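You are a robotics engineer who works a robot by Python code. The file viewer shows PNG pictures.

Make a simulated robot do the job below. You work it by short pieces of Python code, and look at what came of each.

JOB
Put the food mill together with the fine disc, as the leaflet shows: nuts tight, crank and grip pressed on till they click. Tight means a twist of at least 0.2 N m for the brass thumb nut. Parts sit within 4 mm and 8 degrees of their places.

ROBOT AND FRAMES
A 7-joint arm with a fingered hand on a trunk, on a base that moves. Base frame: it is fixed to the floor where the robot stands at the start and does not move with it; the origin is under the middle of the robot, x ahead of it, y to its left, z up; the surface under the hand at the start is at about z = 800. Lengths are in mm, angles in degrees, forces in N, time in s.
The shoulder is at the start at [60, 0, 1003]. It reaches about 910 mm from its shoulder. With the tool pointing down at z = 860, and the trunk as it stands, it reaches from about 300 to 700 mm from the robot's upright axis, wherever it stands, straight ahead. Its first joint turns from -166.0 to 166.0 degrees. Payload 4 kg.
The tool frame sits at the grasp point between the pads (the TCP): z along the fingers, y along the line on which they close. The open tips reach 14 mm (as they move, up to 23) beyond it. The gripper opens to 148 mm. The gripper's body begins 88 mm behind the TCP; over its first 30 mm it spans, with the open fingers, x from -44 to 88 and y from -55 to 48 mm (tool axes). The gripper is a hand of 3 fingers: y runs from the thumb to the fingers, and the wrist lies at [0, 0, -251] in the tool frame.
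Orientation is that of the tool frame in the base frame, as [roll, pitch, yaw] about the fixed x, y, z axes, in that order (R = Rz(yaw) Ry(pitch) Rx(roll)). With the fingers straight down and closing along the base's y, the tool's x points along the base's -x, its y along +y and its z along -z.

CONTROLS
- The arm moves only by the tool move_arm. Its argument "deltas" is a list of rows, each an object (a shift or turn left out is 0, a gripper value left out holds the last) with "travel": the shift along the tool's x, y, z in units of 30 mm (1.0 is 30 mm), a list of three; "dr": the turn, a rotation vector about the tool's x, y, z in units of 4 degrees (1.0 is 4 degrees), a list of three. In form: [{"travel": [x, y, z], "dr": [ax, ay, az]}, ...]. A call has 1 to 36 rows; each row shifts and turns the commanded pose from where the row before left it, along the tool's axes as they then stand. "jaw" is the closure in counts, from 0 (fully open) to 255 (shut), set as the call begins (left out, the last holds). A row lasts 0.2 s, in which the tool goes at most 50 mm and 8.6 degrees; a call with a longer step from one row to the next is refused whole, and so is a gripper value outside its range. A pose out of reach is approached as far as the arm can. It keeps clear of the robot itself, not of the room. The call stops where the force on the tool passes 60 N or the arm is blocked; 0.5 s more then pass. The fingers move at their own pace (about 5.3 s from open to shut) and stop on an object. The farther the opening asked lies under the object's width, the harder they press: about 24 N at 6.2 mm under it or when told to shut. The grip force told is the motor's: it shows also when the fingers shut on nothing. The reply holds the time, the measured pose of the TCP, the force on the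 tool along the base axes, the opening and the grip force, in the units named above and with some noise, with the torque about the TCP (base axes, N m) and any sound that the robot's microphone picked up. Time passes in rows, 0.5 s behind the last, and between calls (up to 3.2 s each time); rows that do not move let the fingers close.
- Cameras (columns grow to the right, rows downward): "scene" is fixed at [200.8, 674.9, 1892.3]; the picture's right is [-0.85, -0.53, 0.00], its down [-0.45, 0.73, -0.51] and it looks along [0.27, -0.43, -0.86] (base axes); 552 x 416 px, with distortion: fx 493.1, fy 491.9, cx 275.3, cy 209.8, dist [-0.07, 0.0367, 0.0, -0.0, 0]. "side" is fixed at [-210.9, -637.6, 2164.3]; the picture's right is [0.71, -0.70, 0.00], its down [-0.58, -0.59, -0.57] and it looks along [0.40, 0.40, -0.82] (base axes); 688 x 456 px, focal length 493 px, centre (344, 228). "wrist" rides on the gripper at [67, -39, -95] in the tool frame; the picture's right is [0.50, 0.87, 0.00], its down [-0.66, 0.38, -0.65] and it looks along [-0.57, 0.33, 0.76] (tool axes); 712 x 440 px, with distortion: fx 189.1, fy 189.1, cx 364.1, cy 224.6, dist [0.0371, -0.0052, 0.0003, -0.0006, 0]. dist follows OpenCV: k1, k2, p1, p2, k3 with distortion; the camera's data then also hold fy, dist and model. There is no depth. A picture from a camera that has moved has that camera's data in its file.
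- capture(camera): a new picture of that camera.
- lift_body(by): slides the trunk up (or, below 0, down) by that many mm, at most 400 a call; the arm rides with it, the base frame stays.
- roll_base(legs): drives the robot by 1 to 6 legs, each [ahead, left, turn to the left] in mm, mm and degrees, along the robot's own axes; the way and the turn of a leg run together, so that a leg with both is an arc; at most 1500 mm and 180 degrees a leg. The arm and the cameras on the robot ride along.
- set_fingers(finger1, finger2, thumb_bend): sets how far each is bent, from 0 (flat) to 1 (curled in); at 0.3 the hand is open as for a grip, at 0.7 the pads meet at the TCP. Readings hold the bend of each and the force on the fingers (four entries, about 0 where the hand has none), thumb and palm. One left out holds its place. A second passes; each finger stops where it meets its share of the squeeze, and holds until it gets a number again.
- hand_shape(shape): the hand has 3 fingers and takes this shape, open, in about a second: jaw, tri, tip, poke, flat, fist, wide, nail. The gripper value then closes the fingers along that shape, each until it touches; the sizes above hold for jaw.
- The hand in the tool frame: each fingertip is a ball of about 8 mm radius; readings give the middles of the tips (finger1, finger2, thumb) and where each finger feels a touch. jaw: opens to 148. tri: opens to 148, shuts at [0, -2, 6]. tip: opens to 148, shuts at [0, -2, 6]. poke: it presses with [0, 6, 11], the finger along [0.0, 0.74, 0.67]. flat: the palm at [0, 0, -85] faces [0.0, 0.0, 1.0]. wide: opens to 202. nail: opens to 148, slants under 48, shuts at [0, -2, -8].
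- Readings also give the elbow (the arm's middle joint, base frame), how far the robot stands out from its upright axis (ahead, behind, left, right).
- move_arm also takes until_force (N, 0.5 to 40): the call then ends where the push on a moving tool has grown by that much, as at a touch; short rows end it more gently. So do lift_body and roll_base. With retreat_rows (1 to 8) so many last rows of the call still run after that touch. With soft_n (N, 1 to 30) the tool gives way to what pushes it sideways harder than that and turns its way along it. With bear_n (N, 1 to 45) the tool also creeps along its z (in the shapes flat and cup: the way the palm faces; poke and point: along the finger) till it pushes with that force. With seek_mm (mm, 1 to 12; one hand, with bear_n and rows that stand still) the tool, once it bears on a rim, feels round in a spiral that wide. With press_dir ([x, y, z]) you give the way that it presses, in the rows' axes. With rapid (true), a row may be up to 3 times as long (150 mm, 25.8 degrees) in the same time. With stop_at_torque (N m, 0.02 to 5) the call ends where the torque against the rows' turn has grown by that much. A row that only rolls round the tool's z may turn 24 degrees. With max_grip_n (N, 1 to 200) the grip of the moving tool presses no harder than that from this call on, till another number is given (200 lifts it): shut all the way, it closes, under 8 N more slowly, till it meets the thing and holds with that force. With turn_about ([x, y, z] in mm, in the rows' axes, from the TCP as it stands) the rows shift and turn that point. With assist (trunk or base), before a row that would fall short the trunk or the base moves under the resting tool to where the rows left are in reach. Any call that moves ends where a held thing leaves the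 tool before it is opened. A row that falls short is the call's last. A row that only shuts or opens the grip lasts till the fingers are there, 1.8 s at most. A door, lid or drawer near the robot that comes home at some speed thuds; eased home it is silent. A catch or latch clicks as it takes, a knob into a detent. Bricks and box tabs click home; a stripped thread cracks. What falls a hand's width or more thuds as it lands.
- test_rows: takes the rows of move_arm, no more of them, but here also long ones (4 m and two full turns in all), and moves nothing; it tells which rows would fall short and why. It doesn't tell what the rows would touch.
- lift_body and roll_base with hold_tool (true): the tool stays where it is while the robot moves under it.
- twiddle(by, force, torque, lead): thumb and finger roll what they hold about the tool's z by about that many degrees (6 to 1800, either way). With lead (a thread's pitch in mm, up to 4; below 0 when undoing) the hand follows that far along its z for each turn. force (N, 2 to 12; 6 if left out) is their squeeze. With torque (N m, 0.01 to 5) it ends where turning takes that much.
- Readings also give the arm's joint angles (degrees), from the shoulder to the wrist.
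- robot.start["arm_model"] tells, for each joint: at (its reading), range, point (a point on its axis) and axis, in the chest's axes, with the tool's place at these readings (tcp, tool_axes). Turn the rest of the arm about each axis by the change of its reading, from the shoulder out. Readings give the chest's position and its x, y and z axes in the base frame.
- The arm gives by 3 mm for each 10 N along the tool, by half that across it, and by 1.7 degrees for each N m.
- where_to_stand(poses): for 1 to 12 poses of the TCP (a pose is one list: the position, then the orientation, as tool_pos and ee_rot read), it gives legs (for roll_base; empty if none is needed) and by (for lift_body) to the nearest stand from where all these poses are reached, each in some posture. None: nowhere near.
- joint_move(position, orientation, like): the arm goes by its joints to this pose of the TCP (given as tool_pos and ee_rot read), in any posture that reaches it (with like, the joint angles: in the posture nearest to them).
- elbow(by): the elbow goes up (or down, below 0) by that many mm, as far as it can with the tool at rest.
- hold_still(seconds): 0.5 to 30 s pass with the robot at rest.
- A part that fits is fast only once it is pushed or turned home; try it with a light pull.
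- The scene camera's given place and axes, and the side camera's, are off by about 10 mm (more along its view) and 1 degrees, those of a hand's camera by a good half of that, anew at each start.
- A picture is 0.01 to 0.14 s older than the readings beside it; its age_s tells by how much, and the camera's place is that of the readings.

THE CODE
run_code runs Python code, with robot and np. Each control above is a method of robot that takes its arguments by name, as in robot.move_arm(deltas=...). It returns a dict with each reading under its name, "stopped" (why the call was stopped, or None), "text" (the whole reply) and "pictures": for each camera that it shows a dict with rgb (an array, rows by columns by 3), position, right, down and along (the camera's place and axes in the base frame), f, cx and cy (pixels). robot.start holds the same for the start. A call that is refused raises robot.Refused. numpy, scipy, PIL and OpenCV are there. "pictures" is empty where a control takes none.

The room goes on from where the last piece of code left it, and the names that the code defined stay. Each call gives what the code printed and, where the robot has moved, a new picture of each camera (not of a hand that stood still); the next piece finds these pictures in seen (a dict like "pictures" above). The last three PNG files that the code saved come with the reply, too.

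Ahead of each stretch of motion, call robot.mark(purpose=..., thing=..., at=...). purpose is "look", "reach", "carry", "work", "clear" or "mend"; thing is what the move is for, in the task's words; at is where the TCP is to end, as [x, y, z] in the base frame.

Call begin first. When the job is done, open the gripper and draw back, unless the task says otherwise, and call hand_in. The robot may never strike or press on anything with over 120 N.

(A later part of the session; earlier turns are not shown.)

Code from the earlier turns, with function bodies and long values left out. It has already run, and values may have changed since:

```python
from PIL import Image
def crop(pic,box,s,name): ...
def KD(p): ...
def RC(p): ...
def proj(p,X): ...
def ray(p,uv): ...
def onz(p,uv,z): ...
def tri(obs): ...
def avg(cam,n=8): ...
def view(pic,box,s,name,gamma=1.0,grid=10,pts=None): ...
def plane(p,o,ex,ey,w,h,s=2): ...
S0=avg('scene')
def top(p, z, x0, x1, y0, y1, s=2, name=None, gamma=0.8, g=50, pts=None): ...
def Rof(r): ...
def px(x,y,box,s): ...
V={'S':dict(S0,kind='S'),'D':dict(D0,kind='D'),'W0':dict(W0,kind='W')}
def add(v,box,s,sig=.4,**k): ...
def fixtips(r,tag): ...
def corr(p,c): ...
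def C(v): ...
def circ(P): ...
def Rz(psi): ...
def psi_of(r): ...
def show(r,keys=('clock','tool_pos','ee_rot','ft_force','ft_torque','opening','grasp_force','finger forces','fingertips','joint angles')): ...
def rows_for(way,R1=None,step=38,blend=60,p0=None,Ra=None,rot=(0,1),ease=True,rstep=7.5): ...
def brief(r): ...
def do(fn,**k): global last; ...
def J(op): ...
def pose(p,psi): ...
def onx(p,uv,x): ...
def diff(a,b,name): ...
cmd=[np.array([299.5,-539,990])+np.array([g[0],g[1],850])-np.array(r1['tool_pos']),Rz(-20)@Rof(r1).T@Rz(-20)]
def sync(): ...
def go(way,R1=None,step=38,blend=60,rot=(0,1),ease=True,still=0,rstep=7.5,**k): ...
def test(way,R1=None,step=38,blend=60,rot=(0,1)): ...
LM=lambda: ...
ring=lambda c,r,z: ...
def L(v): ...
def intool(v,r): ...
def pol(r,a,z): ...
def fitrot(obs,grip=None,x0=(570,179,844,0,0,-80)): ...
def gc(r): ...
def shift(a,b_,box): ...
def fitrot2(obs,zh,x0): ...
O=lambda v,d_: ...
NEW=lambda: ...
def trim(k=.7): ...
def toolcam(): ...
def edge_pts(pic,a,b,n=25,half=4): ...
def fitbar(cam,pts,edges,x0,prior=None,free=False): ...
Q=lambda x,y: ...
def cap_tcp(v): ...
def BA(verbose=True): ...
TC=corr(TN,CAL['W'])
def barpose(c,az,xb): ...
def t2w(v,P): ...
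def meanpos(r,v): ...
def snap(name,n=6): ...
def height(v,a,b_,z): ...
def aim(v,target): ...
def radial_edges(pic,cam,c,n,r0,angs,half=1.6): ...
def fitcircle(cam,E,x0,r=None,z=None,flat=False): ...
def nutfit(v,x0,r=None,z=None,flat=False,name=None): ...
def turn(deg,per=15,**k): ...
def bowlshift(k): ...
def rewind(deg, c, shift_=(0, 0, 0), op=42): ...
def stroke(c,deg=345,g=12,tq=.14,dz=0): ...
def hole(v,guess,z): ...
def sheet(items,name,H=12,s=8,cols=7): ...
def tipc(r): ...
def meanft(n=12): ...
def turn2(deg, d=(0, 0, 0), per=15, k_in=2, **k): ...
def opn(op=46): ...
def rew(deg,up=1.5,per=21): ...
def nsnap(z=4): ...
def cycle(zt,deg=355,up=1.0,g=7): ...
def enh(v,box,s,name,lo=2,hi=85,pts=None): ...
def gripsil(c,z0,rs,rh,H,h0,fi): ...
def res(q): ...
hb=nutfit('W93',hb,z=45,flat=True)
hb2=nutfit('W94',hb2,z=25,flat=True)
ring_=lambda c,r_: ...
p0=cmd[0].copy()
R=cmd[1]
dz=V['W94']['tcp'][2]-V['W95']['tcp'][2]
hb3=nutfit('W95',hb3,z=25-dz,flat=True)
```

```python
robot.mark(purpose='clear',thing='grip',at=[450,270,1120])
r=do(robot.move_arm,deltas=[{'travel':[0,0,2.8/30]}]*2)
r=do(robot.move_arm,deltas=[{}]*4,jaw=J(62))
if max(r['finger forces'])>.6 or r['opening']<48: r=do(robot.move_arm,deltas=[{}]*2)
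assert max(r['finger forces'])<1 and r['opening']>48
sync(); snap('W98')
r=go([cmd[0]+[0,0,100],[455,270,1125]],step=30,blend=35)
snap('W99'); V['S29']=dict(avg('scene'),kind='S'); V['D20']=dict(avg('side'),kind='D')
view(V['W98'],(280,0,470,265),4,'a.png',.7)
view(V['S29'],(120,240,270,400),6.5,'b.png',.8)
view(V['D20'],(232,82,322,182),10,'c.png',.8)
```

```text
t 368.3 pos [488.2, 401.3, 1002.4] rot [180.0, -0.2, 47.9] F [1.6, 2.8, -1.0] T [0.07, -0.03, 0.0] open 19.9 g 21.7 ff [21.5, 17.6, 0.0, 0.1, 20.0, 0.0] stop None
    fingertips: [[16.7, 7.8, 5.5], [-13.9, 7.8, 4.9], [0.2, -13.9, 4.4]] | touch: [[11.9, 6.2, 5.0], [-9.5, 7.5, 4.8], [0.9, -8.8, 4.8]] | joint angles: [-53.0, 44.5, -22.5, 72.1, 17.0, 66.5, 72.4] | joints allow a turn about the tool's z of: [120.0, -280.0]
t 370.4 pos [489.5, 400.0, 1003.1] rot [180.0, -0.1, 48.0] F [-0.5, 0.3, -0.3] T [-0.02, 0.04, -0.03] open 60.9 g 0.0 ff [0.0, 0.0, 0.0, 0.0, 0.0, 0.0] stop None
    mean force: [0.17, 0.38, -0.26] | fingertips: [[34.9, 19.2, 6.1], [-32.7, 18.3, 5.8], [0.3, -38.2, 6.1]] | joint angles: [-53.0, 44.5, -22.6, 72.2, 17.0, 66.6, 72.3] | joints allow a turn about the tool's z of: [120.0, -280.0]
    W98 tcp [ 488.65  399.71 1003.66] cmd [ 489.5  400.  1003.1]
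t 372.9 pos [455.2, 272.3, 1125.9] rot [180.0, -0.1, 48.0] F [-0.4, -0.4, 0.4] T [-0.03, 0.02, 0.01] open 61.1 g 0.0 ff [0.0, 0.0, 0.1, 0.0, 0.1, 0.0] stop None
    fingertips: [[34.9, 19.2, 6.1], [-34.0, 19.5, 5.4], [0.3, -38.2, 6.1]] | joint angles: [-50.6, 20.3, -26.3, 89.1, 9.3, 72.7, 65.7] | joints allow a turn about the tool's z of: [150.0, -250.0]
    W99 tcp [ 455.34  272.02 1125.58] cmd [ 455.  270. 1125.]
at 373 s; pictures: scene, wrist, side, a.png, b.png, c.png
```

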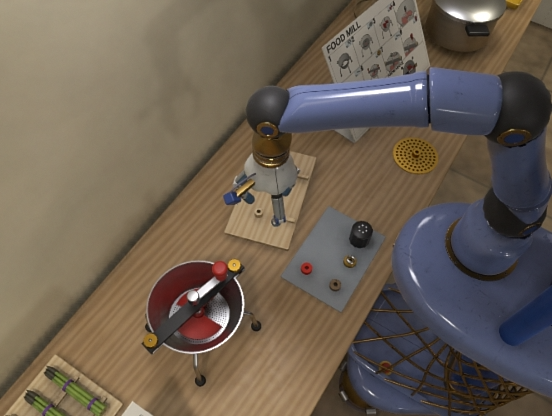

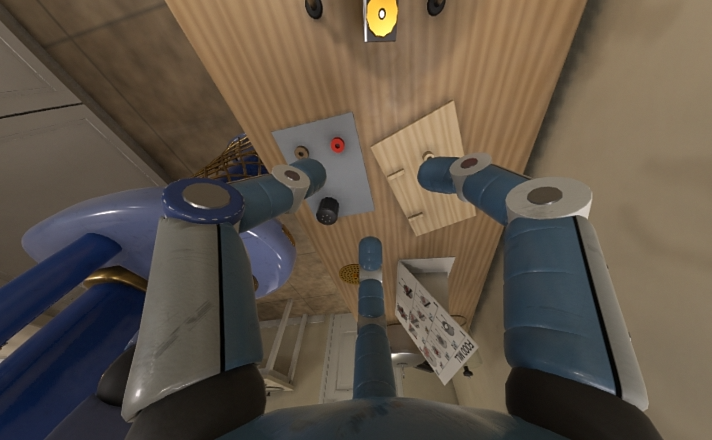

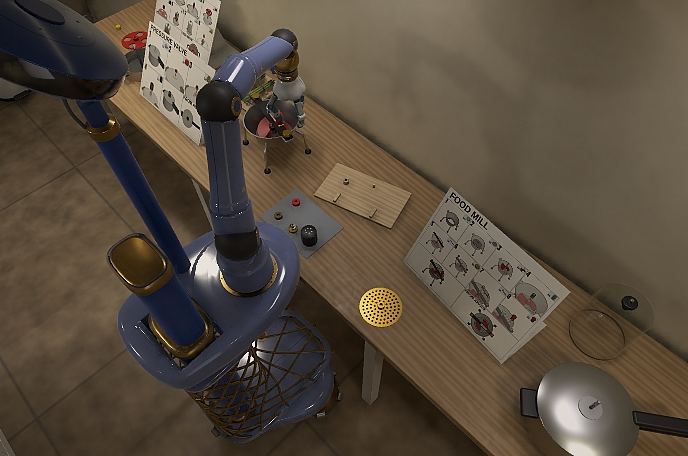

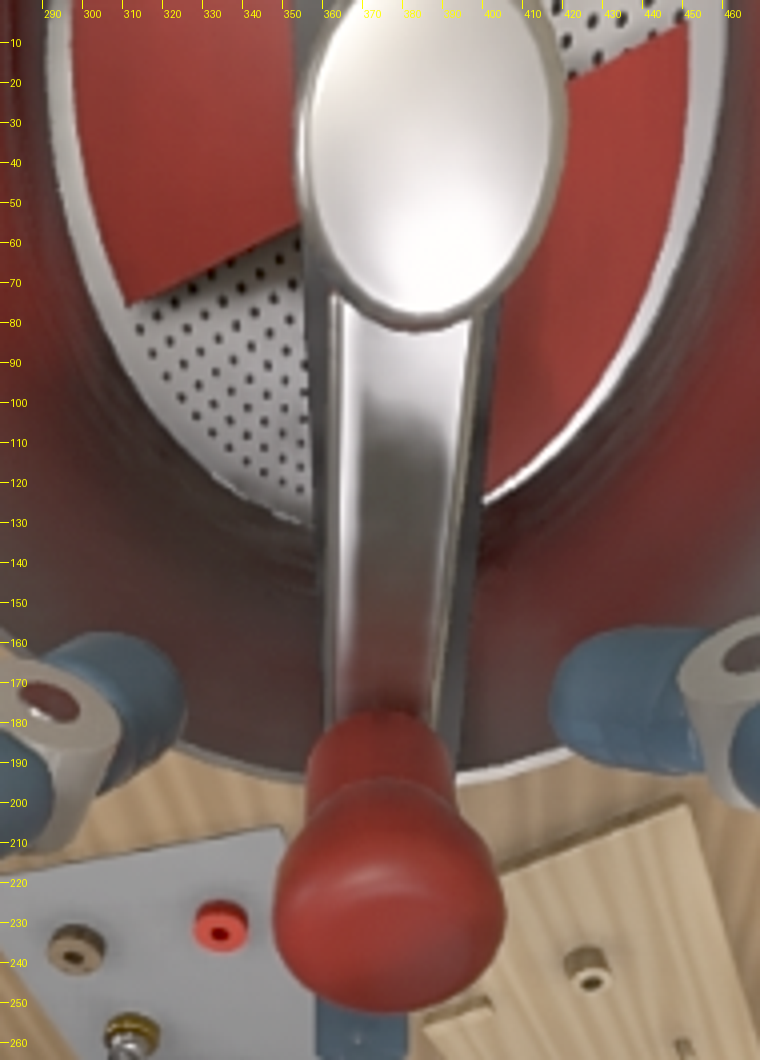

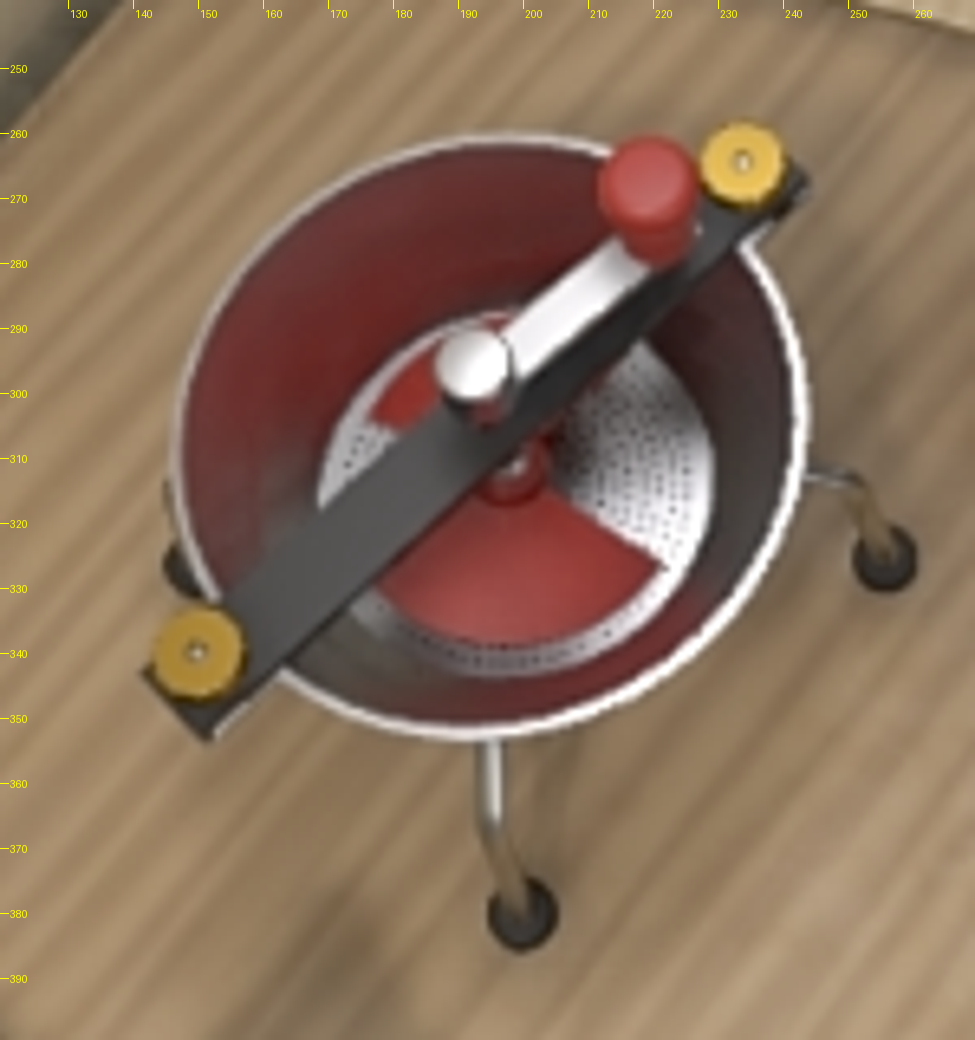

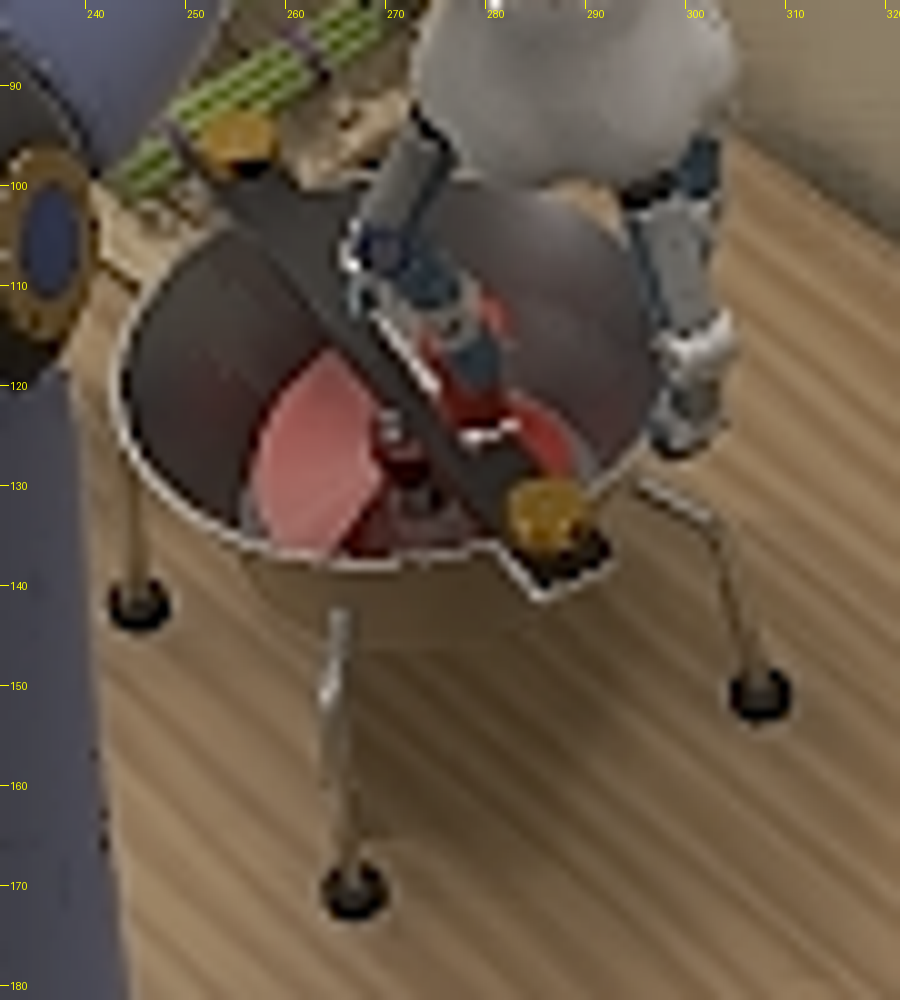

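```python
bs=(120,240,270,400); cs=C('S')
na=onz(cs,px(743,161,bs,6.5),969); nb=onz(cs,px(198,652,bs,6.5),969); c=(na+nb)/2; print('nuts',na,nb,'centre',c)
print('crank hub',onz(cs,px(475,361,bs,6.5),999.5)-c)
print('grip top',onz(cs,px(647,178,bs,6.5),1025), 'grip foot',onz(cs,px(661,235,bs,6.5),982.5))
def fitring(pic,cam,x0,h=1.5,ang=np.arange(0,360,4)):
    x=np.array(x0,float)
    for hh in(h*1.3,h,h):
        E=radial_edges(pic,cam,x[:3],[0,0,1],x[5],ang,hh); x,sd,cc=fitcircle(cam,E,x,None,x0[2],True)
    return x,E
t=np.radians(np.arange(0,360,8)); rg=lambda r_,z:np.c_[c[0]+r_*np.cos(t),c[1]+r_*np.sin(t),0*t+z]
V['S30']=dict(avg('scene',12),kind='S')
view(V['S30'],(160,278,236,350),14,'a.png',.8,pts=proj(cs,np.r_[rg(13,910.7)[::2],rg(57,881)]))
view(V['S24'],(160,278,236,350),14,'b.png',.8,pts=proj(cs,np.r_[rg(13,910.7)[::2],rg(57,881)]))
a=np.abs(V['S30']['rgb'].astype(float)-S0['rgb']).max(2)
Image.fromarray(np.vstack([np.hstack([S0['rgb'],V['S30']['rgb']]).astype(np.uint8),np.hstack([np.dstack([np.clip(a*4,0,255)]*3)]*2).astype(np.uint8)])).save('c.png')
```

```text
nuts [488.1  360.95 969.  ] [532.3  581.18 969.  ] centre [510.2  471.06 969.  ]
crank hub [-1.66 -1.57 30.5 ]
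grip top [ 491.91  400.26 1025.  ] grip foot [490.91 400.34 982.5 ]
at 373 s; pictures: a.png, b.png, c.png
```

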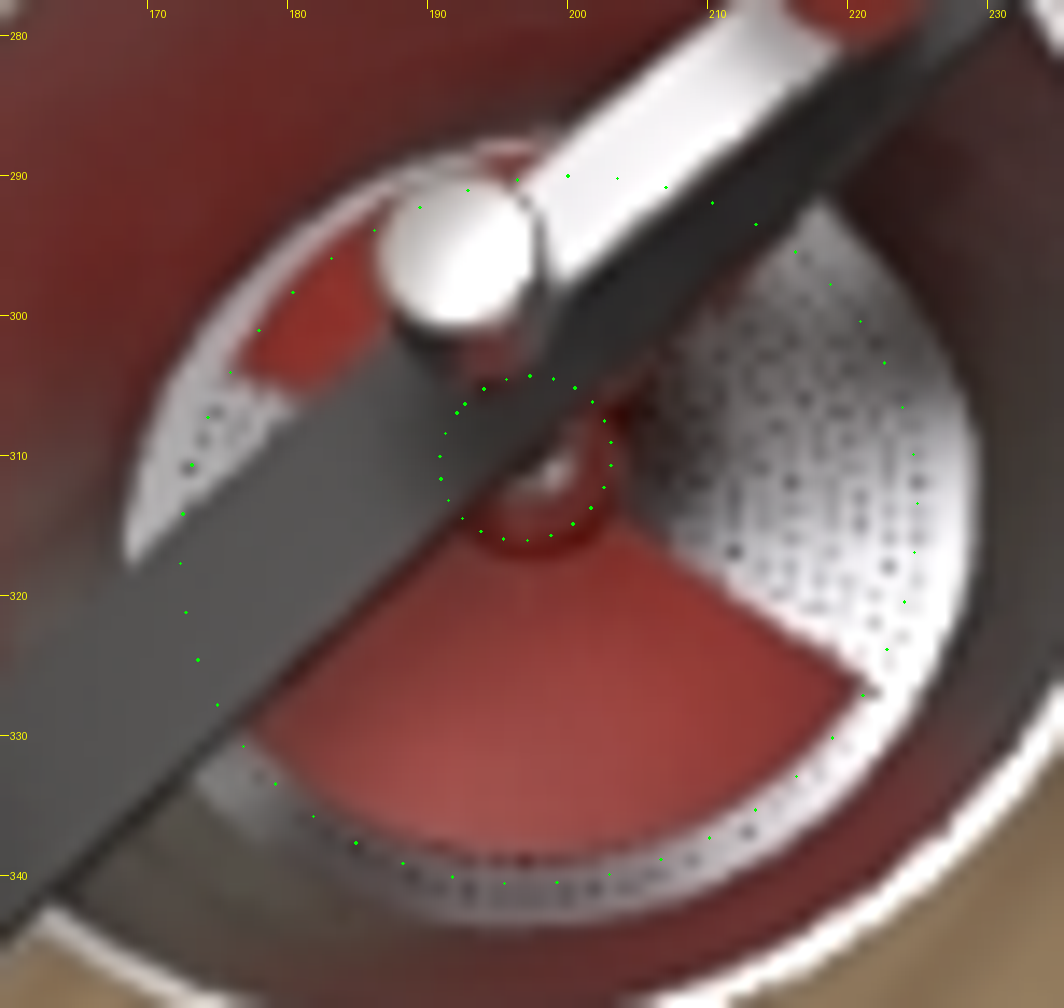

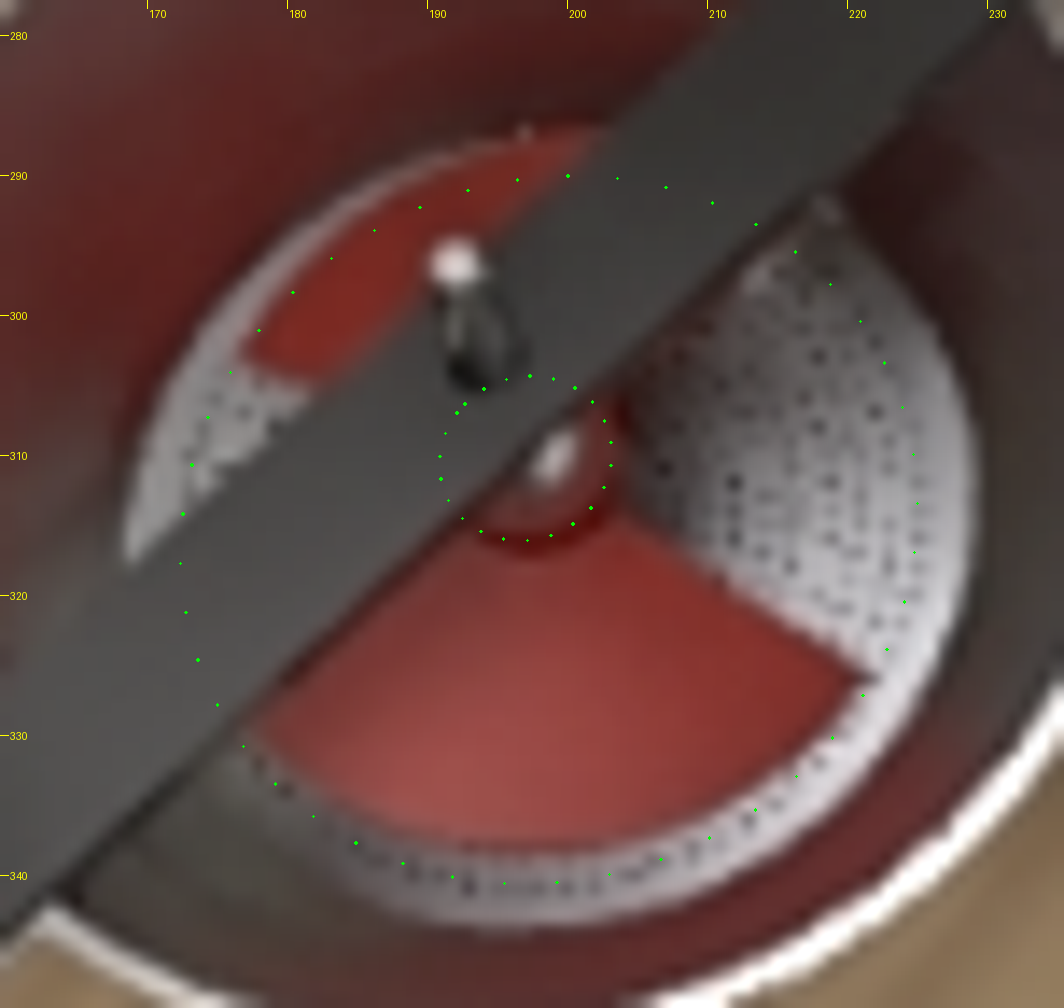

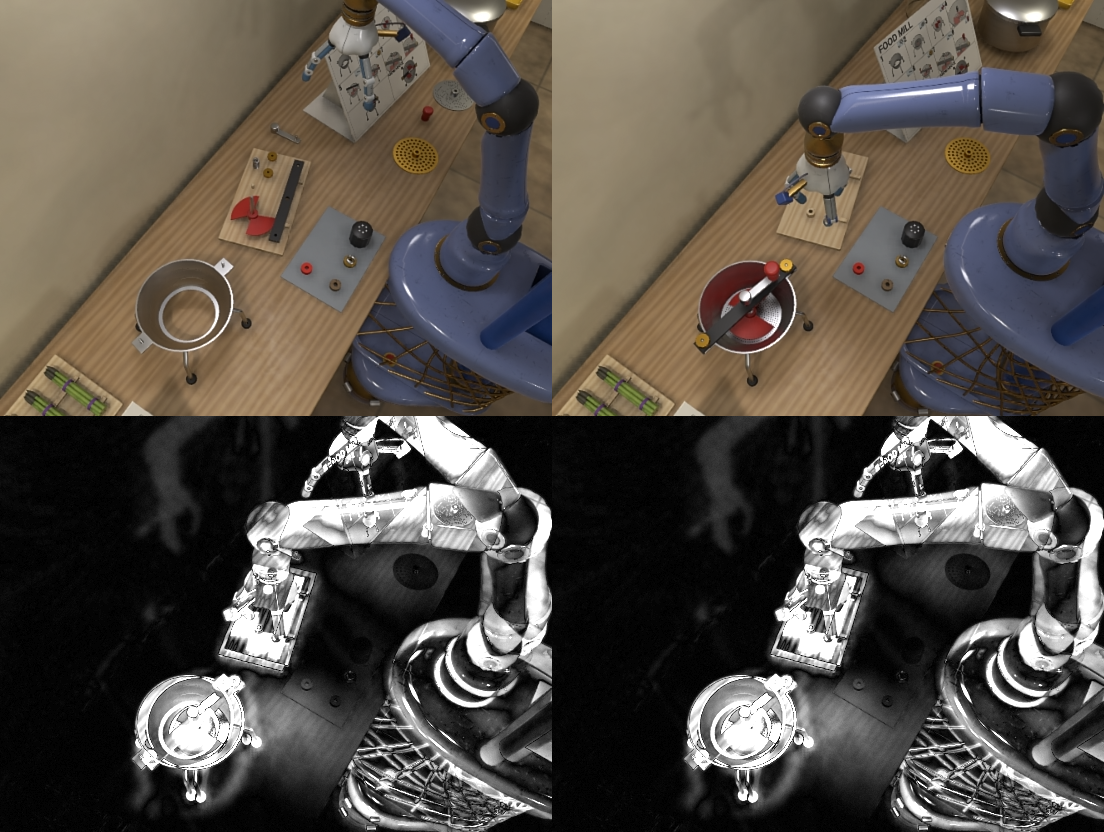

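Request:
hand_in()

```text
Handed in.
```

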